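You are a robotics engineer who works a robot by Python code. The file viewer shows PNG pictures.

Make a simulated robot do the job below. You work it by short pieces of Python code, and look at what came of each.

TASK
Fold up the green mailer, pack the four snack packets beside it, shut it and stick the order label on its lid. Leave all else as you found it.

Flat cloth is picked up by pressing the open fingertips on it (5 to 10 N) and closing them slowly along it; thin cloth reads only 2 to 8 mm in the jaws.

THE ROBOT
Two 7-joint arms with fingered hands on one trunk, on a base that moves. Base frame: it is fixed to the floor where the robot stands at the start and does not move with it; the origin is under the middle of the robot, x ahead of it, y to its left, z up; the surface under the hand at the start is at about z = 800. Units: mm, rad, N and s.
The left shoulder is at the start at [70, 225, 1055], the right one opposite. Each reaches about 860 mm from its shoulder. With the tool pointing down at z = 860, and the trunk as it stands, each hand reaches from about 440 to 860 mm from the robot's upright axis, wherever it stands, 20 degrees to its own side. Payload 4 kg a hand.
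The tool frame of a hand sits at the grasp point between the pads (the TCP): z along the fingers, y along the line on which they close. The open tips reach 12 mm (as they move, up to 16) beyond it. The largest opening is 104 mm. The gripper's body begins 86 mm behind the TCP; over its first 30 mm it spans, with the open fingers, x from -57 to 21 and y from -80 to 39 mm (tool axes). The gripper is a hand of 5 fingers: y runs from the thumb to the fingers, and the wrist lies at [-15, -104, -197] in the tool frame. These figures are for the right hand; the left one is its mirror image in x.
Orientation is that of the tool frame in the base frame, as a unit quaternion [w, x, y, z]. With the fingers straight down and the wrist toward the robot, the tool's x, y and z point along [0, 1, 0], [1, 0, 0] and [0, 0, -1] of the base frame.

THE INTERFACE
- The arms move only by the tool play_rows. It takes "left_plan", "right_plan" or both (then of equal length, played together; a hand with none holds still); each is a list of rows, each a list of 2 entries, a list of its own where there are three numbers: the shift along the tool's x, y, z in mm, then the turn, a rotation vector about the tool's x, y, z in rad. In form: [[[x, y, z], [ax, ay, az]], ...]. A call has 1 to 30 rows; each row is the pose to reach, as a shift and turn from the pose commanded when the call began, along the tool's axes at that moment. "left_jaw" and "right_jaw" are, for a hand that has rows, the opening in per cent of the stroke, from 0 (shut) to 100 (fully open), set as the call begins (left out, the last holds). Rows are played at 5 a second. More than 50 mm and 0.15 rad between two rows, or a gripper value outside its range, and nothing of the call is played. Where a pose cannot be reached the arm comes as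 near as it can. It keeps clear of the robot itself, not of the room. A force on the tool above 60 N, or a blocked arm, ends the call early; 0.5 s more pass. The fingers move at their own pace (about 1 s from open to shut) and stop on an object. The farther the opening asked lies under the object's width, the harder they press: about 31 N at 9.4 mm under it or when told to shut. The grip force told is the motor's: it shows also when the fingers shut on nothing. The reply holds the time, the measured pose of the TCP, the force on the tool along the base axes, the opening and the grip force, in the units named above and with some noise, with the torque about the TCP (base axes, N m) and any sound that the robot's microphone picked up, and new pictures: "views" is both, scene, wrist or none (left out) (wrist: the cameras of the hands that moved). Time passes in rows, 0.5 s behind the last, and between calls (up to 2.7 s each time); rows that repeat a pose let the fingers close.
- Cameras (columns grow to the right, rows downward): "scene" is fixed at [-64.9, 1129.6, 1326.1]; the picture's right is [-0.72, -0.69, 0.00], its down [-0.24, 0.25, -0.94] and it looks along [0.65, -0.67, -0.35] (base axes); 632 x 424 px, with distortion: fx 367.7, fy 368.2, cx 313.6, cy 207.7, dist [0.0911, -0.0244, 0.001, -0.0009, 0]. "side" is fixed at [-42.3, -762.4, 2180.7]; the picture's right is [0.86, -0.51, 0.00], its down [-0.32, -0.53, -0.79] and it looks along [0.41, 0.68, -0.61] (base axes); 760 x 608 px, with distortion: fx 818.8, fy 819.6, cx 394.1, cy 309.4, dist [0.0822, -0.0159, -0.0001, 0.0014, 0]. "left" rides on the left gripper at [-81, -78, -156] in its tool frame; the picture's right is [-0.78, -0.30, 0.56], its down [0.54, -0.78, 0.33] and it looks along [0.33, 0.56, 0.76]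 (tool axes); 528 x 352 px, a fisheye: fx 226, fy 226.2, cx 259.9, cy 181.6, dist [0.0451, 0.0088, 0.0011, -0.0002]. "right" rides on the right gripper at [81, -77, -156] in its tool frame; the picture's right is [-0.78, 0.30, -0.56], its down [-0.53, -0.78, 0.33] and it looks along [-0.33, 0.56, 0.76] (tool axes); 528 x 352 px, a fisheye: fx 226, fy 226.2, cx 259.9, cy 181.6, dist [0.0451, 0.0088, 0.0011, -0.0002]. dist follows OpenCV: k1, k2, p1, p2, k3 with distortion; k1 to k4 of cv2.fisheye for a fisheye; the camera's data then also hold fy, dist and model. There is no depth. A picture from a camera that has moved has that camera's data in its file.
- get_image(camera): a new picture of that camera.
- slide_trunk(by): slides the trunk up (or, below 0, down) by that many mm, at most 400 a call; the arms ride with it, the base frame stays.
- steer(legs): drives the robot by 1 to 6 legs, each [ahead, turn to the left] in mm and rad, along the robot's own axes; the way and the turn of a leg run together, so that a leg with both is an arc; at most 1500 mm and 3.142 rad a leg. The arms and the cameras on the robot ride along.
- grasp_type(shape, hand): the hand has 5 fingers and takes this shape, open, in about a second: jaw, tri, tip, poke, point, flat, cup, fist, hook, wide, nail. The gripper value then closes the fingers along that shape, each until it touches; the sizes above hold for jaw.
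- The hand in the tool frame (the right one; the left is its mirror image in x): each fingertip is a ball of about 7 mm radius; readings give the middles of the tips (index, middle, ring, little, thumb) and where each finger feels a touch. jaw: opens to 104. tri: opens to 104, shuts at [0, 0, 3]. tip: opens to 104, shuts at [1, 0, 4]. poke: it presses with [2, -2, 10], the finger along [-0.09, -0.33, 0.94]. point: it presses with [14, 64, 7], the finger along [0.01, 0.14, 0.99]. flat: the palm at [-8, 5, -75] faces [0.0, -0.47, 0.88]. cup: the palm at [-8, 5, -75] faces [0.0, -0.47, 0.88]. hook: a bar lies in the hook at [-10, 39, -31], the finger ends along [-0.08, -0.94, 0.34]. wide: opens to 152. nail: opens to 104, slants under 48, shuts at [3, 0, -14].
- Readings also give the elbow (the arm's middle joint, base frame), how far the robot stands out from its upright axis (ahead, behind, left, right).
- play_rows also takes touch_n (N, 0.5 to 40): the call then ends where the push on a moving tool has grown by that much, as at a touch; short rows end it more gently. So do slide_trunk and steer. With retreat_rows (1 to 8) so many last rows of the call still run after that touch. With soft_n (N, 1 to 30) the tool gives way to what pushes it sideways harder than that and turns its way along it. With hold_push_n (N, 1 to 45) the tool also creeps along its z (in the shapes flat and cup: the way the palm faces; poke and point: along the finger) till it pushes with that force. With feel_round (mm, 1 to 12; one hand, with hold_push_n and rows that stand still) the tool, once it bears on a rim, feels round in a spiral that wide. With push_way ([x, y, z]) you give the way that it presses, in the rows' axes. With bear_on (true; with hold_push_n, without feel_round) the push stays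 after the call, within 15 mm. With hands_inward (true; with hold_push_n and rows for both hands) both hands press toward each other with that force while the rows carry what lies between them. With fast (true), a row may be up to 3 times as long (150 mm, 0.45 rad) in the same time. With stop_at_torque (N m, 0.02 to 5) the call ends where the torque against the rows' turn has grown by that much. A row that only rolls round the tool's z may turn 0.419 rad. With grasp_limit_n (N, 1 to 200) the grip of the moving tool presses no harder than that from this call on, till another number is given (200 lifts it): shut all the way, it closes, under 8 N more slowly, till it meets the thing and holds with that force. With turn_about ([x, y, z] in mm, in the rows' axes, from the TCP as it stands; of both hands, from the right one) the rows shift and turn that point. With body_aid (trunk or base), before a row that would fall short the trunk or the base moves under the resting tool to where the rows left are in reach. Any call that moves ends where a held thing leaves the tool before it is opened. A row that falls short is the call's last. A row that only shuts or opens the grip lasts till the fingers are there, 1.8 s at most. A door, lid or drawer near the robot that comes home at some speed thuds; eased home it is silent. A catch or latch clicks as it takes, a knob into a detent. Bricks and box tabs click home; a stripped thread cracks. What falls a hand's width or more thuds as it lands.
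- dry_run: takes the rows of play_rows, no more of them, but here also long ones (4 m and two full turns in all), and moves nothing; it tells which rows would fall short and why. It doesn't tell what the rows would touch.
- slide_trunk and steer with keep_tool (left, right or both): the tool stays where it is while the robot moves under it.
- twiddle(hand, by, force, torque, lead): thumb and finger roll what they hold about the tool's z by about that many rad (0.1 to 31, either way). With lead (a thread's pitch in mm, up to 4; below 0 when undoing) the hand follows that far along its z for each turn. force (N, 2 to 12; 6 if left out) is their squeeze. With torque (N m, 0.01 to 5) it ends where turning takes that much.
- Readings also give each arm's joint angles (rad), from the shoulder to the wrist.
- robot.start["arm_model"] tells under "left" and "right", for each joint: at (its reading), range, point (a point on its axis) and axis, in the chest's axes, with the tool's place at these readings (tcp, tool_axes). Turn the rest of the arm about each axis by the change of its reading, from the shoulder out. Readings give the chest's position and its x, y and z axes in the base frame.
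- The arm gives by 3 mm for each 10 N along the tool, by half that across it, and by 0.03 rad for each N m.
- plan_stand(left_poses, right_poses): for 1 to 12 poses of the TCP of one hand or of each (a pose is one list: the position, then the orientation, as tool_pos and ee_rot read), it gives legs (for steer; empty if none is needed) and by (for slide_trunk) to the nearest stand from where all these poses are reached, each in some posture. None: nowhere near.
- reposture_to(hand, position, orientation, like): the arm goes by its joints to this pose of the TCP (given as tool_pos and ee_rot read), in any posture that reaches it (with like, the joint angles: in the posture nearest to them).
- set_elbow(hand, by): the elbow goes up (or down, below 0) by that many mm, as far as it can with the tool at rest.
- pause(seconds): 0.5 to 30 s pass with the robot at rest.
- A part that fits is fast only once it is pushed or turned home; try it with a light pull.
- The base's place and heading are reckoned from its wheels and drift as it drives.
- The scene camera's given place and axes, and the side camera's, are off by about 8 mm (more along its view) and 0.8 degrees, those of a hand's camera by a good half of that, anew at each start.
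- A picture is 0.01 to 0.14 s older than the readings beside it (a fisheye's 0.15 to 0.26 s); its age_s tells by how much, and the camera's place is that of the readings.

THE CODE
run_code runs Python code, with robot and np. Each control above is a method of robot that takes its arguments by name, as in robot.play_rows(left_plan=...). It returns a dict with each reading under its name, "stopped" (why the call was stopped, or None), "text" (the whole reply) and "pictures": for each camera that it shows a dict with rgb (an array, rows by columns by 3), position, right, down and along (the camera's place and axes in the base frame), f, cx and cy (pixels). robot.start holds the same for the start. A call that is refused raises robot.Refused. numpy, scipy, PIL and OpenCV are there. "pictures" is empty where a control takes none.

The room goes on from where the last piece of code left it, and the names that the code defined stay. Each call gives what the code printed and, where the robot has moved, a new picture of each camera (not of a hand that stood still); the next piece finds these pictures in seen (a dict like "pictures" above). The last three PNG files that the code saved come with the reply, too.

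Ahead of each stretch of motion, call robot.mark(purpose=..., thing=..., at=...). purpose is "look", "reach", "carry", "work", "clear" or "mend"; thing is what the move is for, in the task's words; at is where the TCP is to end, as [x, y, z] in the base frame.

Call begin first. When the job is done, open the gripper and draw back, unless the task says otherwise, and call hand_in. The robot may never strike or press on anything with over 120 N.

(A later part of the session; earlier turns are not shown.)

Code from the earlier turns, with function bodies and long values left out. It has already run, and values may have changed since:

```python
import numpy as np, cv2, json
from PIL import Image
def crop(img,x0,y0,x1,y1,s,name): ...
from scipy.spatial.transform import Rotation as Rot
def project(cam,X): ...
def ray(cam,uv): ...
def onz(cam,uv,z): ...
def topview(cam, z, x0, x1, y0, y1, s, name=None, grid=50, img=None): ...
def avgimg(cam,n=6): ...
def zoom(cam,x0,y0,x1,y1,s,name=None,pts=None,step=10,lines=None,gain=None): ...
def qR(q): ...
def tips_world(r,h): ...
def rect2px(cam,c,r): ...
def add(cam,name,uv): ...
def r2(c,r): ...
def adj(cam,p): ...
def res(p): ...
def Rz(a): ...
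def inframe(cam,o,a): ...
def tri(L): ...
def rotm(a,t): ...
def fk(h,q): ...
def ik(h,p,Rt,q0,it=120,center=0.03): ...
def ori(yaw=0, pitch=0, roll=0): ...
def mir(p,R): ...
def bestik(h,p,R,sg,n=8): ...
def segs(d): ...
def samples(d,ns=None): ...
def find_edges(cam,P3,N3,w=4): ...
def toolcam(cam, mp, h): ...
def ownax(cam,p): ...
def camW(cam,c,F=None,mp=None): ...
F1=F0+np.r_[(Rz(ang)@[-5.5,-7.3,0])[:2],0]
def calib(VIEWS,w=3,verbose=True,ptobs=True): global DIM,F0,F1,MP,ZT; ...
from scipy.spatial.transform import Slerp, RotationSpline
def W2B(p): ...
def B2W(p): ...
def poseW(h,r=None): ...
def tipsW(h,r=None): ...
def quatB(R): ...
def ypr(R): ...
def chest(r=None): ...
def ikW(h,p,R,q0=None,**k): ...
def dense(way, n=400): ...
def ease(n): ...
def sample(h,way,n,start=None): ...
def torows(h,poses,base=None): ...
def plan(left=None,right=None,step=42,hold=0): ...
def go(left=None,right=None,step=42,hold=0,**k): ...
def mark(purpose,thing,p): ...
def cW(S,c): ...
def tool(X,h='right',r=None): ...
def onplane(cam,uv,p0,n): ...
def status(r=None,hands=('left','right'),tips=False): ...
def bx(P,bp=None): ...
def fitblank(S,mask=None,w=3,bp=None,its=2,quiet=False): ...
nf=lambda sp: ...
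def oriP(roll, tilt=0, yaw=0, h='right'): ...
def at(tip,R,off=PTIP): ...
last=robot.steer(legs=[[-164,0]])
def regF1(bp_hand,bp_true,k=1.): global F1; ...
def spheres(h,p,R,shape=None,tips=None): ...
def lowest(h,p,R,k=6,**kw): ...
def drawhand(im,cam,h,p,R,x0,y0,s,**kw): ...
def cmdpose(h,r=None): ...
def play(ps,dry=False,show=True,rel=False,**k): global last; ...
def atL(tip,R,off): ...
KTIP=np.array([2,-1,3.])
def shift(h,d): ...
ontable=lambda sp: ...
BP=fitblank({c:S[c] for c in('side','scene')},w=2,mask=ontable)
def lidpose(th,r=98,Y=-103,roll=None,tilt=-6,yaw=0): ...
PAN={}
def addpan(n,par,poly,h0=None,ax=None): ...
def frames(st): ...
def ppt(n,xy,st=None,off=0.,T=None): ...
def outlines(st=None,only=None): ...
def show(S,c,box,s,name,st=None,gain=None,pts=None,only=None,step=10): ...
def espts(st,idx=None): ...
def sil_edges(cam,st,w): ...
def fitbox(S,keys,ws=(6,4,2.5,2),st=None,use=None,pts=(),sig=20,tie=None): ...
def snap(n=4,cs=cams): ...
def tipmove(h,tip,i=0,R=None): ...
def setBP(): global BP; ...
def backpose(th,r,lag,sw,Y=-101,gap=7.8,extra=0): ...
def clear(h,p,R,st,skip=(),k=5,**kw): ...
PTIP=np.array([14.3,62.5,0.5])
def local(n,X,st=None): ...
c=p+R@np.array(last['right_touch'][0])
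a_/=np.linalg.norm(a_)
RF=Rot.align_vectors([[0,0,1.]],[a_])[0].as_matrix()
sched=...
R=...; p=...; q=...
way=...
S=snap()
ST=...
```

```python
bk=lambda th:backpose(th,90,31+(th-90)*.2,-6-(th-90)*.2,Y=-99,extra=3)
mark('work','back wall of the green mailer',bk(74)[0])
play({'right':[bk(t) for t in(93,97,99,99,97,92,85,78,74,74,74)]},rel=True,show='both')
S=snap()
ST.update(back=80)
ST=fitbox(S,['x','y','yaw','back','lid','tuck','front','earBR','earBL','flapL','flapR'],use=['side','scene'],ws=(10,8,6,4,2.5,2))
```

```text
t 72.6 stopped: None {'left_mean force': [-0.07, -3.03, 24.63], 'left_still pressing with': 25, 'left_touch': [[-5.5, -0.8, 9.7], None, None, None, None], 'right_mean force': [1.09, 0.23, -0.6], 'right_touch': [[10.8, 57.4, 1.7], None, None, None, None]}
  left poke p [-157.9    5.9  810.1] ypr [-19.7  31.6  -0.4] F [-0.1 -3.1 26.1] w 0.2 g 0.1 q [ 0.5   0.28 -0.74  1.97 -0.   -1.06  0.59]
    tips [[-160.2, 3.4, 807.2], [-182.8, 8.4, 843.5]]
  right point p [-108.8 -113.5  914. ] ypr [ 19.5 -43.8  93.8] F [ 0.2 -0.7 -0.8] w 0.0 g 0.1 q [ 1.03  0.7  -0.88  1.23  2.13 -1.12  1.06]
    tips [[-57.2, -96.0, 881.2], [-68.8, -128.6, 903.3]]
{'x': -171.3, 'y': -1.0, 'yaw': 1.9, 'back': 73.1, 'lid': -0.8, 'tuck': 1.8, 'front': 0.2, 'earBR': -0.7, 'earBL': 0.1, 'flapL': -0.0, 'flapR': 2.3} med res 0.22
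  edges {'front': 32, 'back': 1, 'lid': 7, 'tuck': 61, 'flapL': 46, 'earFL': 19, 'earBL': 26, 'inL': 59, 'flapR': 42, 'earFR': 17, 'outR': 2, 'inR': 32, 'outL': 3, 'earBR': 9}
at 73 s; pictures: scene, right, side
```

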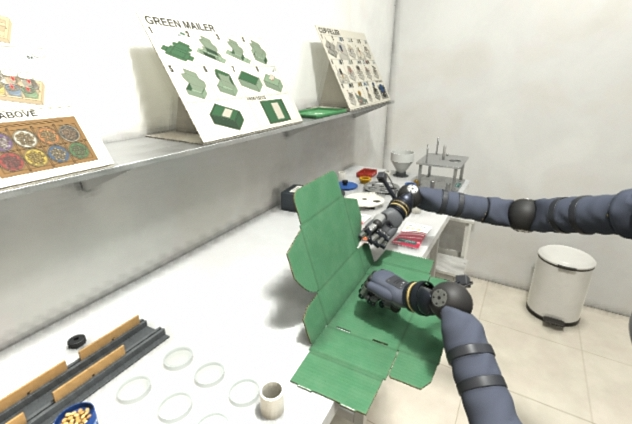

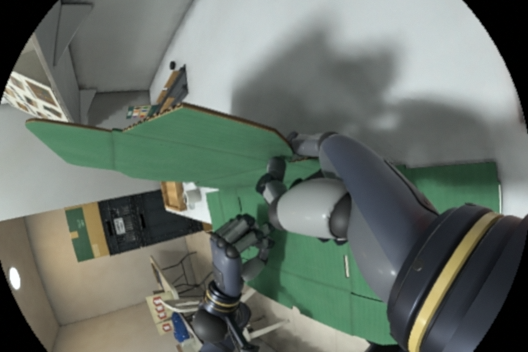

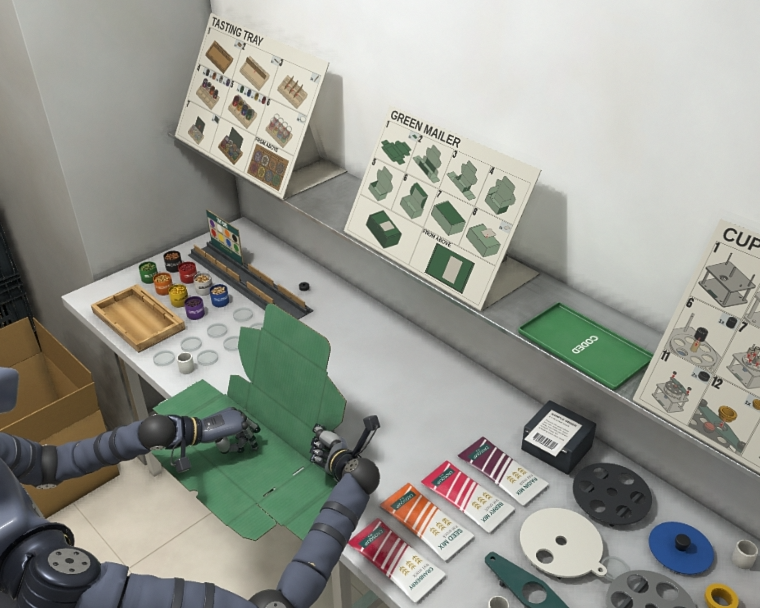

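```python
last=robot.pause(seconds=1.5);status()
print({k:(np.array(last[k])@Rz(F1[2])).round(2) for k in last if 'mean' in k}, last['right_moment'])
```

```text
t 74.1 stopped: None {'left_mean force': [0.29, -3.1, 24.64], 'left_still pressing with': 25, 'left_touch': [[-4.3, 0.7, 9.9], None, None, None, None], 'right_mean force': [1.49, -0.13, -0.49], 'right_touch': [[11.0, 58.1, 0.9], None, None, None, None]}
  left poke p [-157.9    5.9  810.1] ypr [-19.7  31.6  -0.4] F [-0.2 -3.9 24.4] w 0.2 g 0.0 q [ 0.5   0.28 -0.74  1.97 -0.   -1.06  0.59]
  right point p [-109.1 -112.9  914.1] ypr [ 19.5 -43.8  93.8] F [ 1.4 -0.  -1. ] w 95.7 g 0.1 q [ 1.03  0.7  -0.88  1.24  2.13 -1.12  1.06]
{'left_mean force': array([-0.44, -3.08, 24.64]), 'right_mean force': array([ 1.42, -0.47, -0.49])} [0.0, -0.03, -0.01]
at 74 s; pictures: scene, right, side
```

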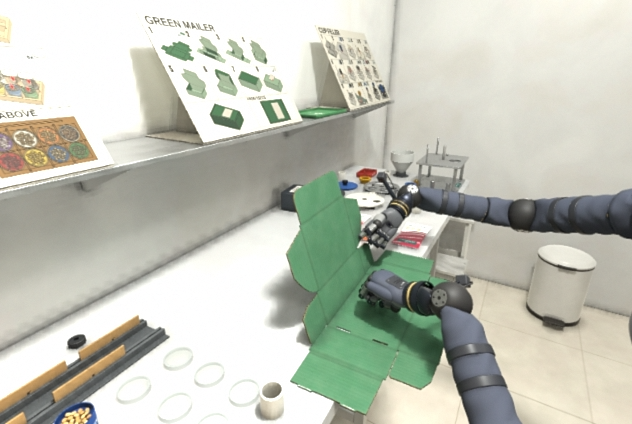

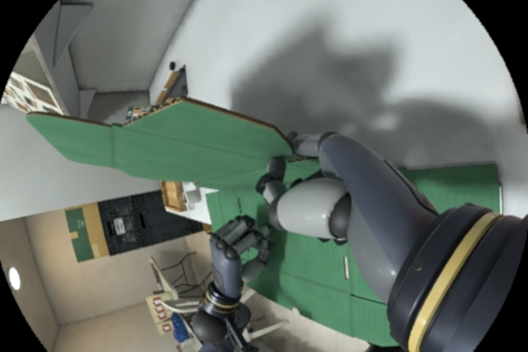

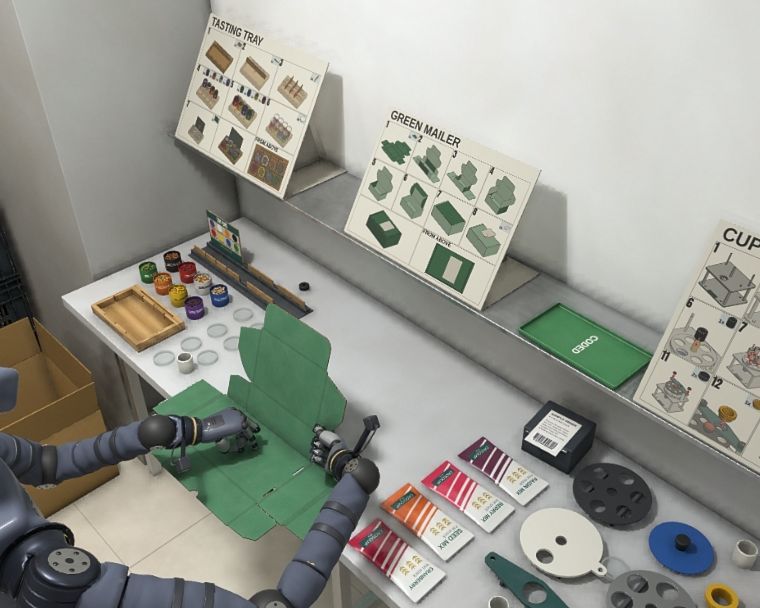

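```python
tl=tipsW('left')[0];print(tl)
q=last['left_joint angles']
for yaw,pit in((-12,45),(-10,50),(-10,55),(0,55)):
    p,R=tipmove('left',tl+[0,0,1.5],R=ori(yaw,pit));q,e,m,pts=ikW('left',p,R,q,center=.01)
    print(yaw,pit,q.round(2),round(e,1),'elb',pts[3].round(),'wr',pts[5].round())
    for th in(135,140,145): print('   ',th,clear('left',p,R,{**ST,'back':th,'lid':2},skip=('tip0',),k=7))
q=last['right_joint angles']
bk=lambda th:backpose(th,90,31+(th-90)*.2,-6-(th-90)*.3,Y=-99,extra=3)
for th in(110,125,135,140,145):
    p,R=bk(th);q,e,m,pts=ikW('right',p,R,q,center=.01)
    print(th,q.round(2),round(e,1),'elb',pts[3].round(),'wr',pts[5].round(),clear('right',p,R,{**ST,'back':th,'lid':2},skip=('tip0',),k=8))
S=snap(4,['right','side','scene'])
im=zoom(S['right'],170,170,300,350,5,gain=.6);drawhand(im,cW(S,'right'),'left',*poseW('left'),170,170,5);Image.fromarray(im).save('a.png')
```

```text
[-160.176    3.395  807.225]
-12 45 [ 0.35  0.23 -0.77  1.97 -0.48 -0.9   0.82] 0.0 elb [-548.  284.  756.] wr [-365.   65.  877.]
    135 palm/lid -10 f1/lid -9 f2/lid -5 f3/lid -3 f0/lid -3 f2/back 2 f1/back 4
    140 palm/lid -17 f3/lid -10 f0/lid -9 f2/lid -8 f1/lid -6 f2/back 1 f1/back 3
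    145 palm/lid -18 f1/lid -8 f0/lid -8 f3/lid -8 f2/lid -7 f1/back 1 f2/back 2
-10 50 [ 0.32  0.22 -0.8   1.94 -0.67 -0.85  0.95] 0.0 elb [-558.  283.  751.] wr [-372.   59.  859.]
    135 f1/lid -5 th/base -2 palm/lid -1 f2/lid -0 f3/lid 2 thtip/base 3 f0/lid 5
    140 palm/lid -14 f1/lid -11 f2/lid -8 f0/lid -8 f3/lid -6 th/base -2 thtip/base 3
    145 palm/lid -14 f0/lid -9 f1/lid -8 f3/lid -7 f2/lid -4 th/base -2 thtip/base 3
-10 55 [ 0.29  0.24 -0.81  1.91 -0.84 -0.77  1.09] 0.0 elb [-566.  287.  749.] wr [-375.   60.  840.]
    135 th/base -7 wrist/front -5 f1/lid -1 thtip/base 0 f2/lid 3 f3/lid 7 palm/lid 7
    140 f1/lid -10 th/base -7 palm/lid -6 wrist/front -5 f2/lid -5 f3/lid -2 f0/lid -0
    145 palm/lid -18 f0/lid -11 f2/lid -11 f3/lid -10 f1/lid -9 th/base -7 wrist/front -5
0 55 [ 0.3   0.15 -0.87  1.86 -1.   -0.97  1.15] 0.0 elb [-562.  256.  746.] wr [-382.   22.  840.]
    135 th/base -7 wrist/front -4 thtip/base 0 f1/lid 1 th/front 7 f2/lid 7 f3/lid 12
    140 f1/lid -8 th/base -7 wrist/front -4 f2/lid -2 palm/lid -0 f0/lid 0 thtip/base 0
    145 palm/lid -14 f0/lid -11 f1/lid -11 f2/lid -10 th/base -7 f3/lid -6 wrist/front -4
110 [ 0.76  0.9  -0.76  1.71  1.9  -0.77  0.85] 0.0 elb [-499. -475.  909.] wr [-234. -319.  955.] f0/flapR -2 thtip/flapR -0 f0/lid 3 f0/back 8 f0/earBR 10 f1/flapR 11 palm/flapR 11 thtip/lid 11
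125 [ 0.6   0.96 -0.71  1.87  1.73 -0.56  0.78] 0.0 elb [-531. -489.  899.] wr [-279. -310.  931.] f0/flapR -4 thtip/flapR -1 f0/lid 3 palm/flapR 4 f1/flapR 8 thtip/lid 9 f0/back 10 f0/earBR 12
135 [ 0.49  0.98 -0.7   1.95  1.6  -0.4   0.75] 0.0 elb [-552. -493.  891.] wr [-307. -302.  906.] f0/flapR -5 thtip/flapR -2 palm/flapR -0 f0/lid 2 thtip/lid 7 f1/flapR 7 f0/back 11 th/flapR 11
140 [ 0.44  0.98 -0.7   1.97  1.52 -0.32  0.74] 0.0 elb [-562. -494.  885.] wr [-320. -298.  892.] f0/flapR -6 palm/flapR -3 thtip/flapR -2 f0/lid 2 thtip/lid 6 f1/flapR 6 th/flapR 11 f0/back 11
145 [ 0.38  0.98 -0.7   1.99  1.43 -0.24  0.73] 0.0 elb [-570. -493.  880.] wr [-332. -294.  876.] f0/flapR -6 palm/flapR -5 thtip/flapR -3 f0/lid 2 f1/flapR 4 thtip/lid 5 f3/outR 9 tip3/outR 9
at 74 s; pictures: a.png
```

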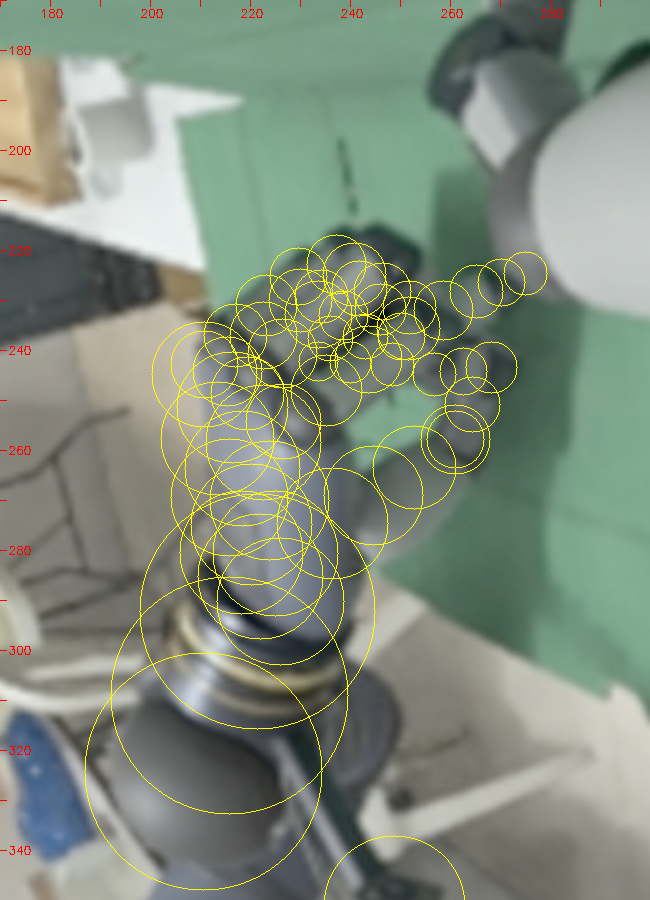

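```python
mark('work','back wall of the green mailer',bk(131)[0])
p0,R0=poseW('left');tl=tipsW('left')[0];R1=ori(-8,48)
rows=[]
for f in ease(5):
    R=Slerp([0,1],Rot.from_matrix([R0,R1]))(f).as_matrix();rows.append(tipmove('left',tl+[-1.5*f,0,0],R=R))
play({'left':rows+rows[-1:]},rel=True,hold_push_n=18,push_way=[float(v) for v in R0.T@[0,0,-1]],bear_on=True);print(last['left_fingertips'])
for th in(128,131,134): print('   ',th,clear('left',*poseW('left'),{**ST,'back':th,'lid':0},skip=('tip0',),k=7))
```

```text
t 75.8 stopped: None {'left_still pressing with': 18, 'left_touch': [[-2.1, -3.3, 5.7], None, None, None, [-1.1, -51.2, -44.4]], 'right_touch': [[12.3, 58.4, 1.1], None, None, None, None]}
  left poke p [-160.5    8.   808.6] ypr [-9.  47.   0.9] F [-0.1 -2.3 17. ] w 0.2 g 0.1 q [ 0.28  0.15 -0.74  1.96 -0.63 -0.88  0.82]
    tips [[-161.4, 5.0, 805.4], [-193.4, 6.1, 834.2]]
[[-3.1, -2.6, 1.8], [9.2, -3.9, -47.0], [25.2, -6.9, -55.2], [36.5, -7.7, -61.9], [-6.3, -3.2, -41.1]]
    128 th/base -2 thtip/base 2 f1/lid 8 f1/back 12 f2/lid 12 th/front 14 f0/base 14
    131 th/base -2 thtip/base 2 f1/lid 3 f2/lid 8 f1/back 9 palm/lid 10 f2/back 11
    134 th/base -2 f1/lid -2 thtip/base 2 palm/lid 2 f2/lid 3 f3/lid 6 f1/back 6
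at 76 s; pictures: scene, right, left, side
```

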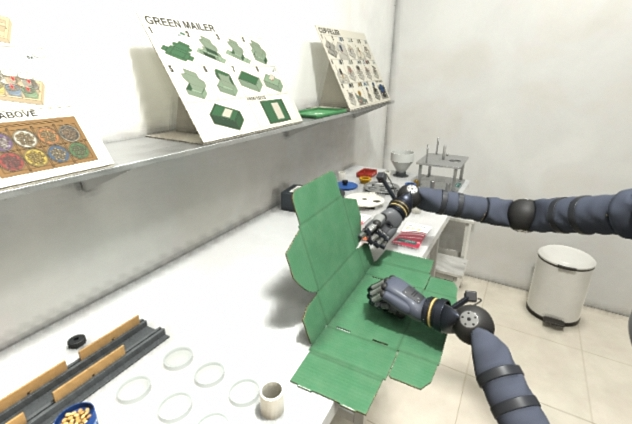

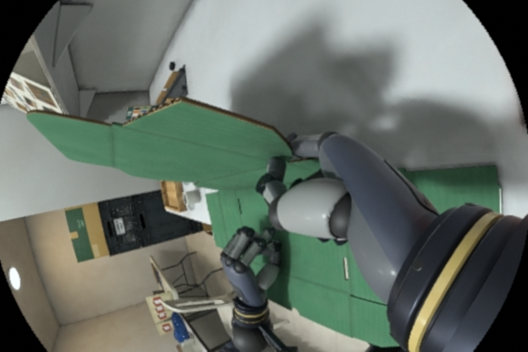

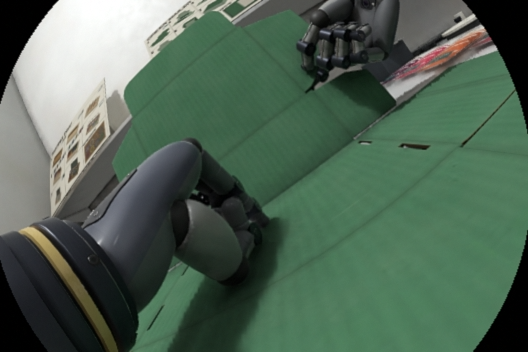

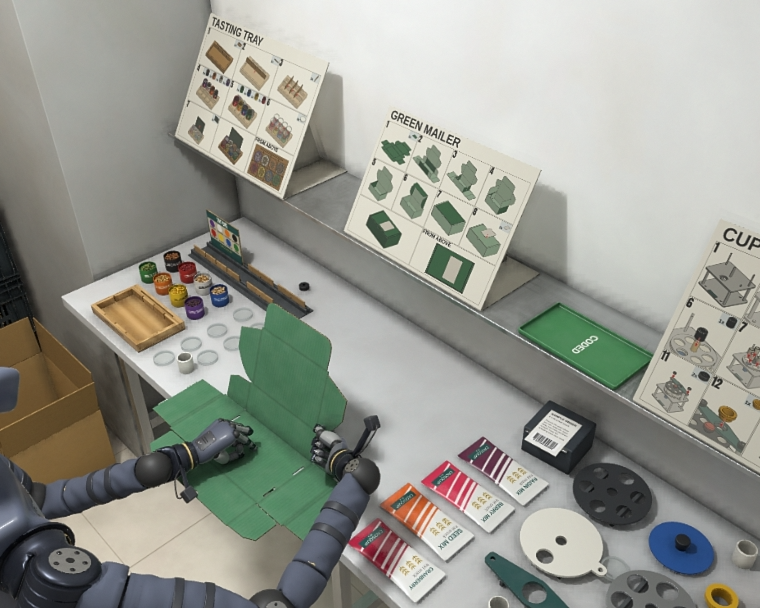

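```python
print(np.array(last['left_moment'])@Rz(F1[2]))
S=snap(4,['side','scene'])
ST=fitbox(S,['x','y','z','pitch','roll','yaw','back','lid','tuck','front','earBR','earBL','flapL','flapR'],use=['side','scene'],ws=(4,2.5,2))
```

```text
[-0.037  0.102 -0.04 ]
{'x': -171.3, 'y': -0.9, 'z': 801.3, 'pitch': -0.1, 'roll': -0.1, 'yaw': 2.0, 'back': 72.8, 'lid': -1.5, 'tuck': 1.8, 'front': -0.1, 'earBR': -0.7, 'earBL': -0.5, 'flapL': -0.3, 'flapR': 2.7} med res 0.18
  edges {'front': 26, 'lid': 6, 'tuck': 57, 'flapL': 46, 'earFL': 19, 'earBL': 26, 'inL': 60, 'flapR': 42, 'earFR': 28, 'outR': 2, 'inR': 33, 'outL': 3, 'earBR': 9}
at 76 s; pictures: none, as the robot has not moved
```

```python
bk=lambda th:backpose(th,89,31+(th-90)*.2,-6-(th-90)*.24,Y=-99,extra=3)
mark('work','back wall of the green mailer',bk(133)[0])
play({'right':[bk(t) for t in(79,88,97,106,114,121,127,131,133,133,133,133)]},rel=True,show='both')
S=snap(3,['side','scene'])
ST.update(back=132)
ST=fitbox(S,['x','y','yaw','pitch','back','lid','tuck','front','earBR','earBL','flapL','flapR'],use=['side','scene'],ws=(8,6,4,2.5,2))
```

```text
t 78.7 stopped: None {'left_mean force': [-0.6, -1.53, 19.14], 'left_still pressing with': 18, 'left_touch': [[-3.0, -5.1, 5.3], None, None, None, [-0.8, -52.1, -45.1]], 'right_mean force': [3.73, -0.18, -0.56], 'right_touch': [[10.9, 58.8, 0.7], None, None, None, [20.6, 34.4, -28.4]]}
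  left poke p [-160.     7.2  809.5] ypr [-8.6 47.2  0.7] F [ 1.  -0.6 18.9] w 0.2 g 0.1 q [ 0.28  0.15 -0.74  1.96 -0.64 -0.88  0.82]
    tips [[-160.8, 4.2, 806.3], [-192.9, 5.3, 835.0]]
  right point p [-207.5 -111.2  858.4] ypr [ 4.7  0.7 71.8] F [ 3.4 -1.1 -1. ] w 0.0 g 0.2 q [ 0.56  1.01 -0.77  1.91  1.84 -0.39  0.58]
    tips [[-144.6, -101.9, 872.9], [-176.8, -128.7, 884.6]]
{'x': -172.0, 'y': -0.7, 'yaw': 1.6, 'pitch': -0.0, 'back': 118.6, 'lid': 17.9, 'tuck': -4.1, 'front': -0.1, 'earBR': -0.4, 'earBL': -0.6, 'flapL': 6.3, 'flapR': 11.4} med res 0.14
  edges {'base': 53, 'front': 26, 'back': 68, 'lid': 59, 'tuck': 30, 'flapL': 11, 'earFL': 19, 'earBL': 28, 'outL': 20, 'inL': 54, 'earFR': 27, 'earBR': 22, 'outR': 18, 'inR': 37, 'flapR': 6}
at 79 s; pictures: scene, right, side
```

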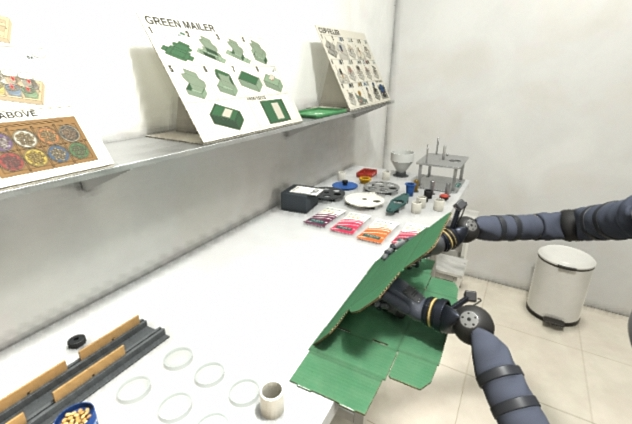

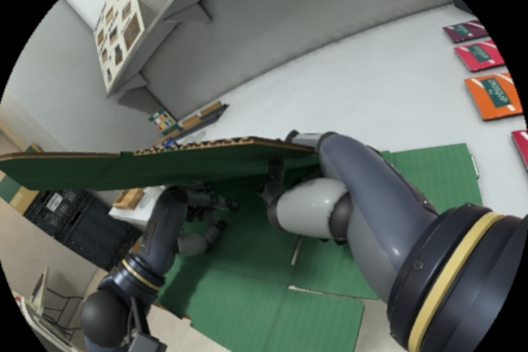

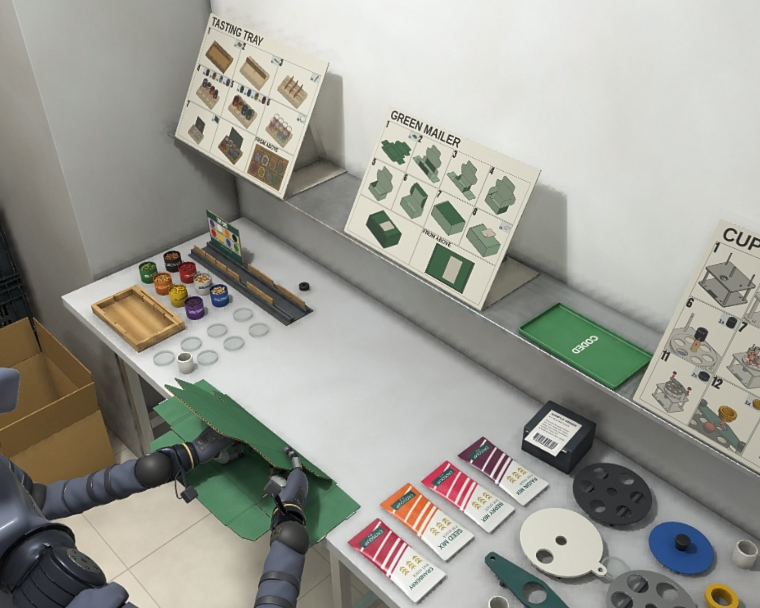

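```python
S=snap(4,['side','scene','left','right'])
st=dict(ST);st.update(back=130,lid=0,tuck=0,flapL=0,flapR=0)
st=fitbox(S,['back','lid','tuck','flapL'],use=['scene'],st=st,ws=(5,4,2.5,2))
show(S,'scene',(285,205,465,420),5,'a.png',st=st);show(S,'side',(140,360,370,550),4.5,'b.png',st=st);
```

```text
{'back': 127.9, 'lid': 4.2, 'tuck': -1.7, 'flapL': 0.0} med res 0.18
  edges {'base': 30, 'front': 12, 'back': 32, 'tuck': 21, 'earFL': 14, 'earBL': 10, 'outL': 10, 'inL': 35, 'flapR': 3, 'earFR': 14, 'earBR': 10, 'outR': 10, 'inR': 13}
at 79 s; pictures: a.png, b.png
```

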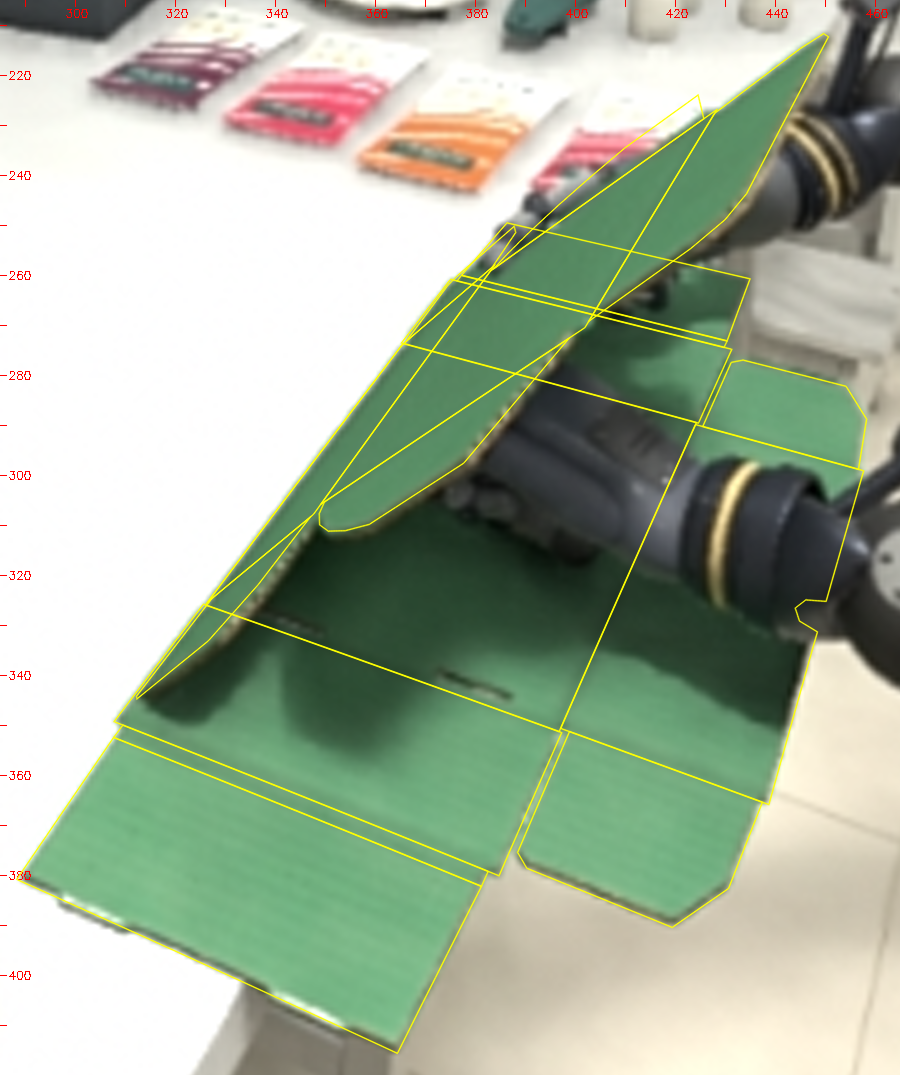

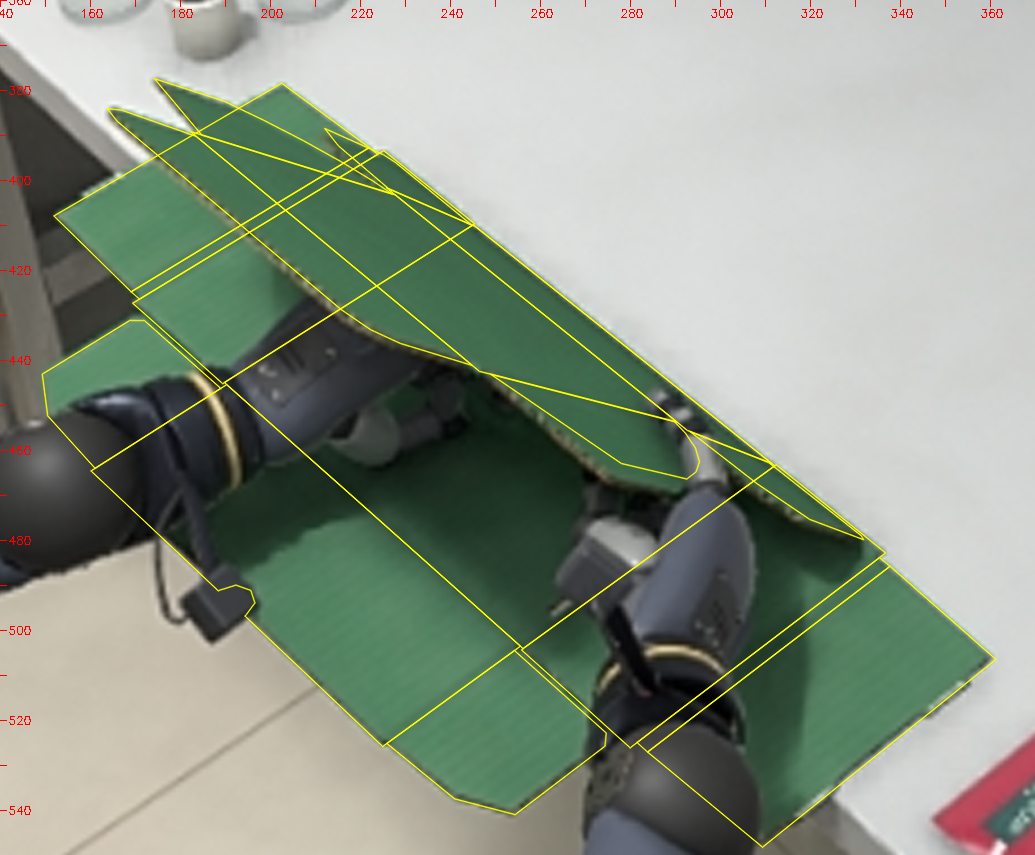

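```python
ST=st;setBP()
bk=lambda th:backpose(th,88,31+(th-90)*.2,-6-(th-90)*.2,Y=-99,extra=5)
mark('work','back wall of the green mailer',bk(66)[0])
play({'right':[bk(t) for t in(135.5,137.5,137.5,137.5,134,127,119,111,103,95,87,79,72,67,65,65,65)]},show='both')
S=snap(3,['side','scene'])
ST.update(back=78,lid=0,tuck=0,flapL=0,flapR=3)
ST=fitbox(S,['x','y','yaw','back','lid','tuck','front','earBR','earBL','flapL','flapR'],use=['side','scene'],ws=(12,10,8,6,4,2.5,2))
```

```text
t 82.6 stopped: None {'left_mean force': [0.94, -1.43, 18.76], 'left_still pressing with': 18, 'left_touch': [[-2.9, -3.4, 4.8], None, None, None, [0.9, -52.2, -44.2]], 'right_mean force': [0.21, 0.13, -0.28], 'right_touch': [[11.1, 54.9, 2.6], None, None, None, [20.4, 37.1, -30.7]]}
  left poke p [-160.3    7.2  809.5] ypr [-8.5 47.3  0.6] F [ 1.1 -2.  18.7] w 0.2 g 0.0 q [ 0.28  0.15 -0.74  1.96 -0.64 -0.89  0.82]
    tips [[-161.1, 4.2, 806.3], [-193.2, 5.3, 835.0]]
  right point p [ -93.9 -116.1  914. ] ypr [ 25.9 -49.6 101.2] F [-0.1 -0.1 -0.3] w 96.0 g 0.1 q [ 1.08  0.63 -0.9   1.06  2.19 -1.23  1.08]
    tips [[-48.1, -95.9, 876.2], [-54.0, -131.1, 897.8]]
{'x': -172.3, 'y': -0.8, 'yaw': 1.5, 'back': 63.4, 'lid': -0.9, 'tuck': 0.8, 'front': 0.2, 'earBR': 0.3, 'earBL': 0.4, 'flapL': 0.6, 'flapR': -0.2} med res 0.23
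  edges {'front': 26, 'lid': 6, 'tuck': 70, 'flapL': 46, 'earFL': 19, 'earBL': 26, 'outL': 3, 'inL': 61, 'flapR': 39, 'earFR': 28, 'outR': 3, 'inR': 42, 'earBR': 7}
at 83 s; pictures: scene, right, side
```

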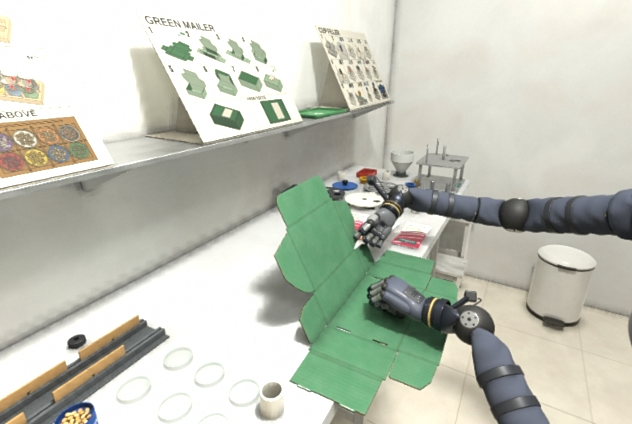

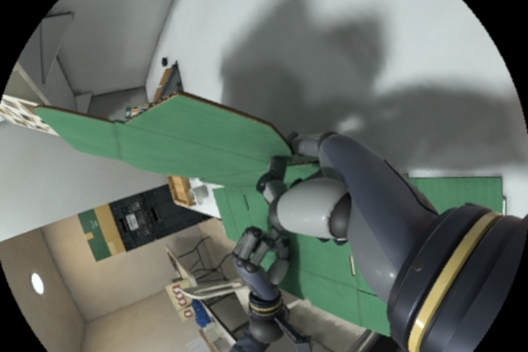

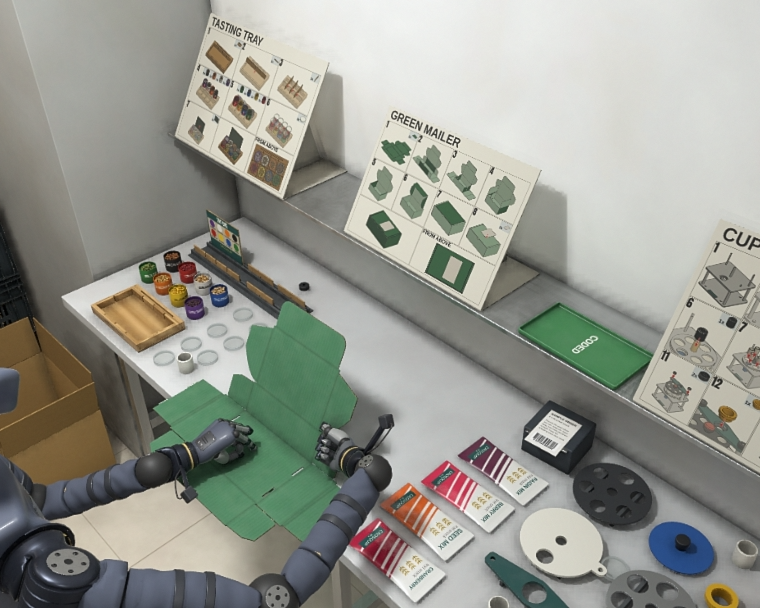

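```python
setBP()
def polar(phi,r,Y,R,gap=8):
    t=np.radians(phi);return at(bx([77.5+r*np.cos(t)+gap*np.sin(t),Y,801+r*np.sin(t)-gap*np.cos(t)]),R,PTIP)
LH=atL(bx([28,232,812]),ori(-45,22),KTIP)
q,e,m,pts=ikW('left',*LH,center=.01);print(q.round(2),e,pts[3].round(),pts[5].round());lowest('left',*LH)
MUG=onz(cW(S,'side'),[(186,367)],800)[0];print('mug',MUG, tri([(cW(S,'side'),(184.5,356.5)),(cW(S,'scene'),(271.7,389.5))]))
q=last['right_joint angles']
for phi,r_,Y,R in[(52,258,-135,oriP(18,-5,-18)),(54,258,-93,oriP(18,-5,-18)),(75,260,-93,oriP(18,-3,-12)),(95,260,-93,oriP(15,0,-5)),(125,260,-93,oriP(10,0,0)),(150,255,-92,oriP(5,8,0)),(168,210,-88,oriP(5,20,0)),(176,150,-88,oriP(10,25,0)),(177,85,-88,oriP(10,25,0))]:
    p,R=polar(phi,r_,Y,R);q,e,m,pts=ikW('right',p,R,q,center=.01);st={**ST,'back':max(phi,57),'lid':0,'tuck':0}
    print(phi,p.round(),q.round(2),round(e,1),'elb',pts[3].round(),'wr',pts[5].round(),clear('right',p,R,st,k=5));print('      L',clear('left',*LH,st,skip=('tip0',),k=6))
```

```text
[ 0.87  1.06 -0.94  1.72  1.63 -0.64 -0.44] 2.9181747861393707e-13 [-537.  504.  951.] [-260.  365.  959.]
left [('tip0', ([-153.0, 232.0, 813.0], 806)), ('th', ([-174.0, 247.0, 832.0], 823)), ('thtip', ([-174.0, 247.0, 832.0], 823)), ('f0', ([-151.0, 229.0, 832.0], 824)), ('f1', ([-145.0, 242.0, 849.0], 840)), ('tip1', ([-145.0, 242.0, 849.0], 840))]
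mug [-112.994  351.396  800.   ] (array([-115.757,  342.982,  841.224]), [array([-0.2,  0.3]), array([-0.3, -0.3])])
52 [  41. -124. 1054.] [ 1.5   0.48 -1.02  0.79  1.89 -1.14  1.93] 0.0 elb [-359. -359. 1043.] wr [ -67. -304. 1131.] tip0/tuck 34 f0/flapR 38 tip0/flapR 38 f1/flapR 39 tip0/lid 39
      L th/inL 20 thtip/inL 20 f0/inL 21 f0/topL 28 f0/outL 33 f1/inL 37
54 [  33.  -82. 1060.] [ 1.48  0.45 -1.    0.89  1.81 -1.09  2.06] 0.0 elb [-356. -350. 1037.] wr [ -75. -263. 1137.] f0/tuck 4 tip0/tuck 4 thtip/tuck 9 f0/lid 16 tip0/lid 18
      L th/inL 20 thtip/inL 20 f0/inL 21 f0/topL 28 f0/outL 33 f1/inL 37
75 [ -50.  -86. 1105.] [ 1.5   0.62 -0.98  1.24  1.84 -1.2   2.22] 0.0 elb [-381. -402. 1045.] wr [-138. -274. 1189.] tip0/tuck -5 f0/tuck -4 thtip/tuck 12 f0/lid 22 tip0/lid 22
      L th/inL 20 thtip/inL 20 f0/inL 21 f0/topL 28 f0/outL 33 f1/inL 37
95 [-137.  -90. 1117.] [ 1.52  0.76 -0.98  1.49  1.96 -1.3   2.31] 0.0 elb [-409. -440. 1052.] wr [-195. -283. 1214.] tip0/tuck -4 f0/tuck -2 thtip/tuck 11 th/tuck 23 tip0/lid 24
      L th/inL 20 thtip/inL 20 f0/inL 21 f0/topL 28 f1/earBL 33 f0/outL 33
125 [-260.  -96. 1078.] [ 1.41  1.03 -0.96  1.94  2.11 -1.21  2.43] 0.0 elb [-475. -500. 1035.] wr [-293. -293. 1178.] tip0/tuck -1 f0/tuck 1 thtip/tuck 21 f1/tuck 23 tip0/lid 25
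      L th/inL 20 thtip/inL 20 f0/inL 21 f0/topL 28 f1/earBL 30 f0/earBL 31
150 [-329.  -89.  996.] [ 1.38  1.16 -1.09  2.22  2.02 -1.14  2.58] 0.0 elb [-510. -522. 1035.] wr [-353. -270. 1125.] tip0/tuck 0 f0/tuck 4 tip0/lid 20 f0/lid 25 f1/tuck 27
      L th/inL 20 thtip/inL 20 f0/inL 21 f0/topL 28 f0/earBL 29 f0/outL 33
168 [-316.  -72.  910.] [ 1.39  1.03 -1.29  2.21  1.74 -1.17  2.68] 0.0 elb [-473. -498. 1025.] wr [-340. -222. 1074.] tip0/lid 0 f0/lid 8 f0/flapR 10 tip0/flapR 10 tip0/tuck 12
      L th/inL 20 thtip/inL 20 f0/inL 21 f0/topL 28 f0/outL 33 f0/earBL 34
176 [-266.  -66.  873.] [ 1.37  0.92 -1.35  2.06  1.6  -1.19  2.59] 0.0 elb [-445. -475. 1015.] wr [-299. -203. 1047.] tip0/lid 0 f0/lid 10 tip0/base 11 f0/flapR 12 tip0/flapR 12
      L th/inL 20 thtip/inL 20 f0/inL 21 f0/topL 28 f0/outL 33 f1/inL 37
177 [-202.  -64.  867.] [ 1.38  0.81 -1.36  1.8   1.64 -1.2   2.43] 0.0 elb [-419. -449. 1012.] wr [-235. -201. 1041.] tip0/lid 0 tip0/back 4 tip0/base 5 f0/lid 10 f0/flapR 12
      L th/inL 20 thtip/inL 20 f0/inL 21 f0/topL 28 f0/outL 33 f1/inL 37
at 83 s; pictures: none, as the robot has not moved
```

```python
mark('reach','back wall of the green mailer',polar(52,258,-130,oriP(20,-5,-18))[0])
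p,R=poseW('right')
go(right=[(p+[3,-45,-2],R),(p+[6,-95,3],R)],step=30,rel=True,show=False)
LH=atL(bx([28,232,811]),ori(-45,22),KTIP)
ps=plan(left=[shift('left',[-4,3,20]),atL(bx([0,110,850]),ori(-22,36),KTIP),atL(bx([24,215,835]),ori(-42,24),KTIP),LH],
        right=[polar(58,150,-210,oriP(28,-3,-10)),polar(54,225,-190,oriP(22,-5,-16)),polar(52,258,-130,oriP(20,-5,-18))],step=40)
st={**ST,'back':58}
for (a,b) in zip(ps['left'],ps['right']): print('L',clear('left',*a,st,k=3),'| R',clear('right',*b,st,k=3))
play(ps,dry=True);
```

```text
L tip0/base 14 th/base 16 thtip/base 19 | R tip0/earBR 24 f0/earBR 33 tip0/flapR 37
L tip0/base 30 th/base 34 thtip/base 36 | R tip0/earBR 30 f0/earBR 39 tip0/flapR 39
L tip0/base 37 th/base 45 thtip/base 45 | R tip0/flapR 38 tip0/earBR 40 f0/earBR 48
L tip0/base 41 tip0/outL 46 th/base 51 | R tip0/flapR 33 f0/flapR 49 tip0/earBR 56
L tip0/outL 41 tip0/base 41 th/outL 53 | R tip0/flapR 25 f0/flapR 41 thtip/flapR 53
L tip0/outL 39 tip0/base 50 th/outL 52 | R tip0/flapR 21 f0/flapR 35 thtip/flapR 46
L tip0/outL 35 tip0/topL 39 tip0/inL 42 | R tip0/flapR 22 f0/flapR 29 thtip/flapR 44
L tip0/inL 29 tip0/topL 29 tip0/outL 30 | R f0/flapR 34 tip0/flapR 34 f1/flapR 37
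L tip0/inL 14 tip0/topL 21 tip0/outL 26 | R f0/flapR 36 f1/flapR 37 tip0/flapR 37
L tip0/inL 2 tip0/topL 19 th/inL 20 | R tip0/tuck 34 f1/flapR 35 f0/flapR 36
10 rows: every row is in reach
at 84 s; pictures: scene, right, side
```

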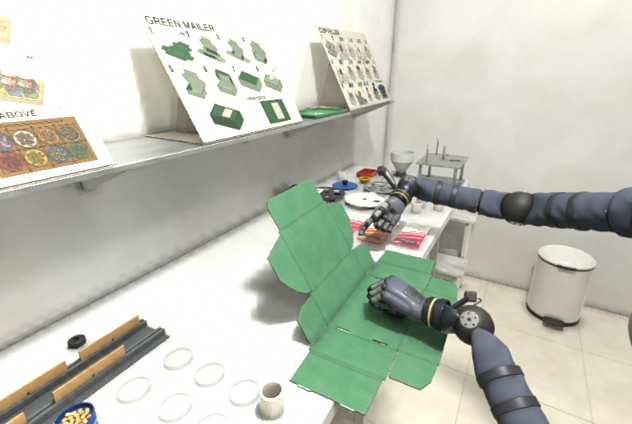

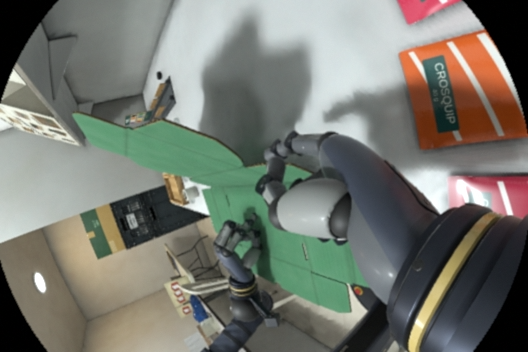

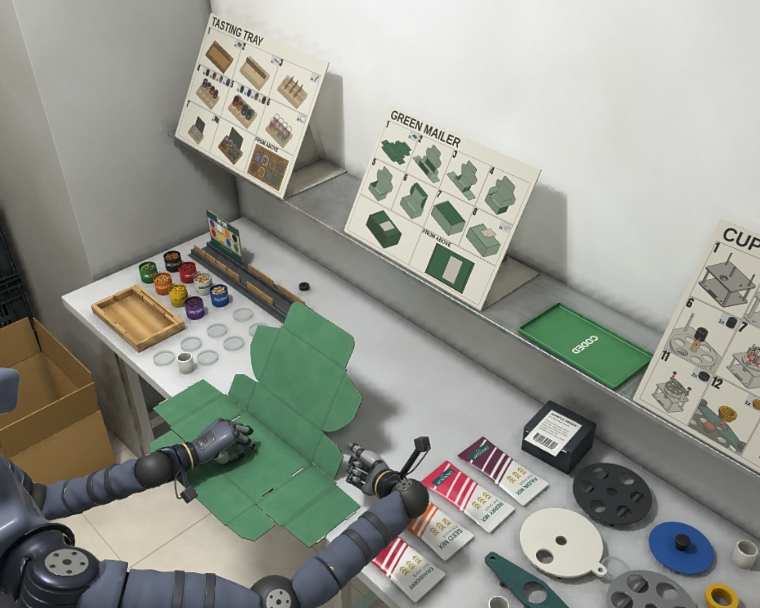

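```python
S=snap(3,['side','scene'])
ST.update(back=58)
ST=fitbox(S,['x','y','yaw','back','lid','tuck','front','earBR','earBL','flapL','flapR'],use=['side','scene'],ws=(8,6,4,2.5,2));setBP()
```

```text
{'x': -172.4, 'y': -0.7, 'yaw': 1.5, 'back': 57.0, 'lid': 0.4, 'tuck': 0.5, 'front': 0.3, 'earBR': 0.2, 'earBL': 0.6, 'flapL': 1.0, 'flapR': 1.9} med res 0.21
  edges {'front': 26, 'lid': 4, 'tuck': 69, 'flapL': 46, 'earFL': 19, 'earBL': 26, 'outL': 3, 'inL': 61, 'flapR': 32, 'earFR': 28, 'earBR': 23, 'outR': 3, 'inR': 70}
at 84 s; pictures: none, as the robot has not moved
```

```python
play(ps)
pl=poseW('left');dz=809.5-tipsW('left')[0][2]
play({'left':[(pl[0]+[0,0,dz],pl[1])]*5},hold_push_n=22,push_way=[float(v) for v in pl[1].T@[0,0,-1]],bear_on=True,rel=True)
go(right=[polar(52.5,258,-105,oriP(20,-5,-18)),polar(55,258,-91,oriP(20,-5,-18))],step=22,rel=True)
S=snap(3,['side','scene','right'])
ST=fitbox(S,['x','y','yaw','back','lid','tuck'],use=['side','scene'],ws=(4,2.5,2));setBP()
print(local('tuck',tipsW('right')[0]),local('tuck',tipsW('right')[4]))
show(S,'right',(170,70,370,250),4,'a.png',gain=.7);
```

```text
t 87.1 stopped: None {'left_touch': [[-2.8, -0.6, 9.1], None, None, None, None]}
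  left poke p [-150.4  236.4  811.6] ypr [-44.4  21.3  -0.1] F [0.2 0.3 1.7] w 0.2 g 0.1 q [ 0.72  1.   -0.72  1.73  1.52 -0.74 -0.42]
    tips [[-151.3, 234.2, 808.8], [-167.5, 244.5, 848.8]]
  right point p [  40.  -118.8 1050.8] ypr [ -3.9 -69.6 105.2] F [ 0.3  0.2 -0.2] w 0.0 g 0.0 q [ 1.48  0.52 -1.06  0.87  1.91 -1.07  1.95]
    tips [[74.2, -125.1, 995.9], [57.8, -150.4, 1024.7]]
t 88.4 stopped: None {'left_mean force': [-1.71, 1.49, 17.41], 'left_still pressing with': 22, 'left_touch': [[-5.2, 4.4, 11.1], None, None, None, None], 'right_mean force': [-0.32, -0.1, 0.04]}
  left poke p [-150.2  236.3  812.1] ypr [-44.3  22.4   0.2] F [-2.4  2.6 22.6] w 0.2 g 0.0 q [ 0.7   1.   -0.71  1.73  1.54 -0.72 -0.44]
    tips [[-150.7, 233.3, 809.7], [-168.0, 244.7, 848.9]]
t 89.9 stopped: None {'left_still pressing with': 22, 'left_touch': [[-5.4, 2.8, 10.6], None, None, None, None]}
  right point p [  30.   -80.  1060.1] ypr [ -4.7 -69.4 104. ] F [1.  0.1 1.3] w 0.0 g 0.1 q [ 1.5   0.48 -1.08  0.94  1.86 -1.03  2.04]
    tips [[64.4, -86.5, 1005.4], [48.0, -111.7, 1034.3]]
{'x': -172.9, 'y': 0.2, 'yaw': 1.5, 'back': 57.3, 'lid': -0.2, 'tuck': 0.4} med res 0.23
  edges {'front': 51, 'lid': 3, 'tuck': 59, 'flapL': 46, 'earFL': 24, 'earBL': 22, 'outL': 1, 'inL': 26, 'outR': 2, 'inR': 64, 'flapR': 14, 'earFR': 14, 'earBR': 12}
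[333.93  -93.449 -22.214] [ 349.155 -118.342    7.654]
at 90 s; pictures: scene, right, left, side, a.png
```

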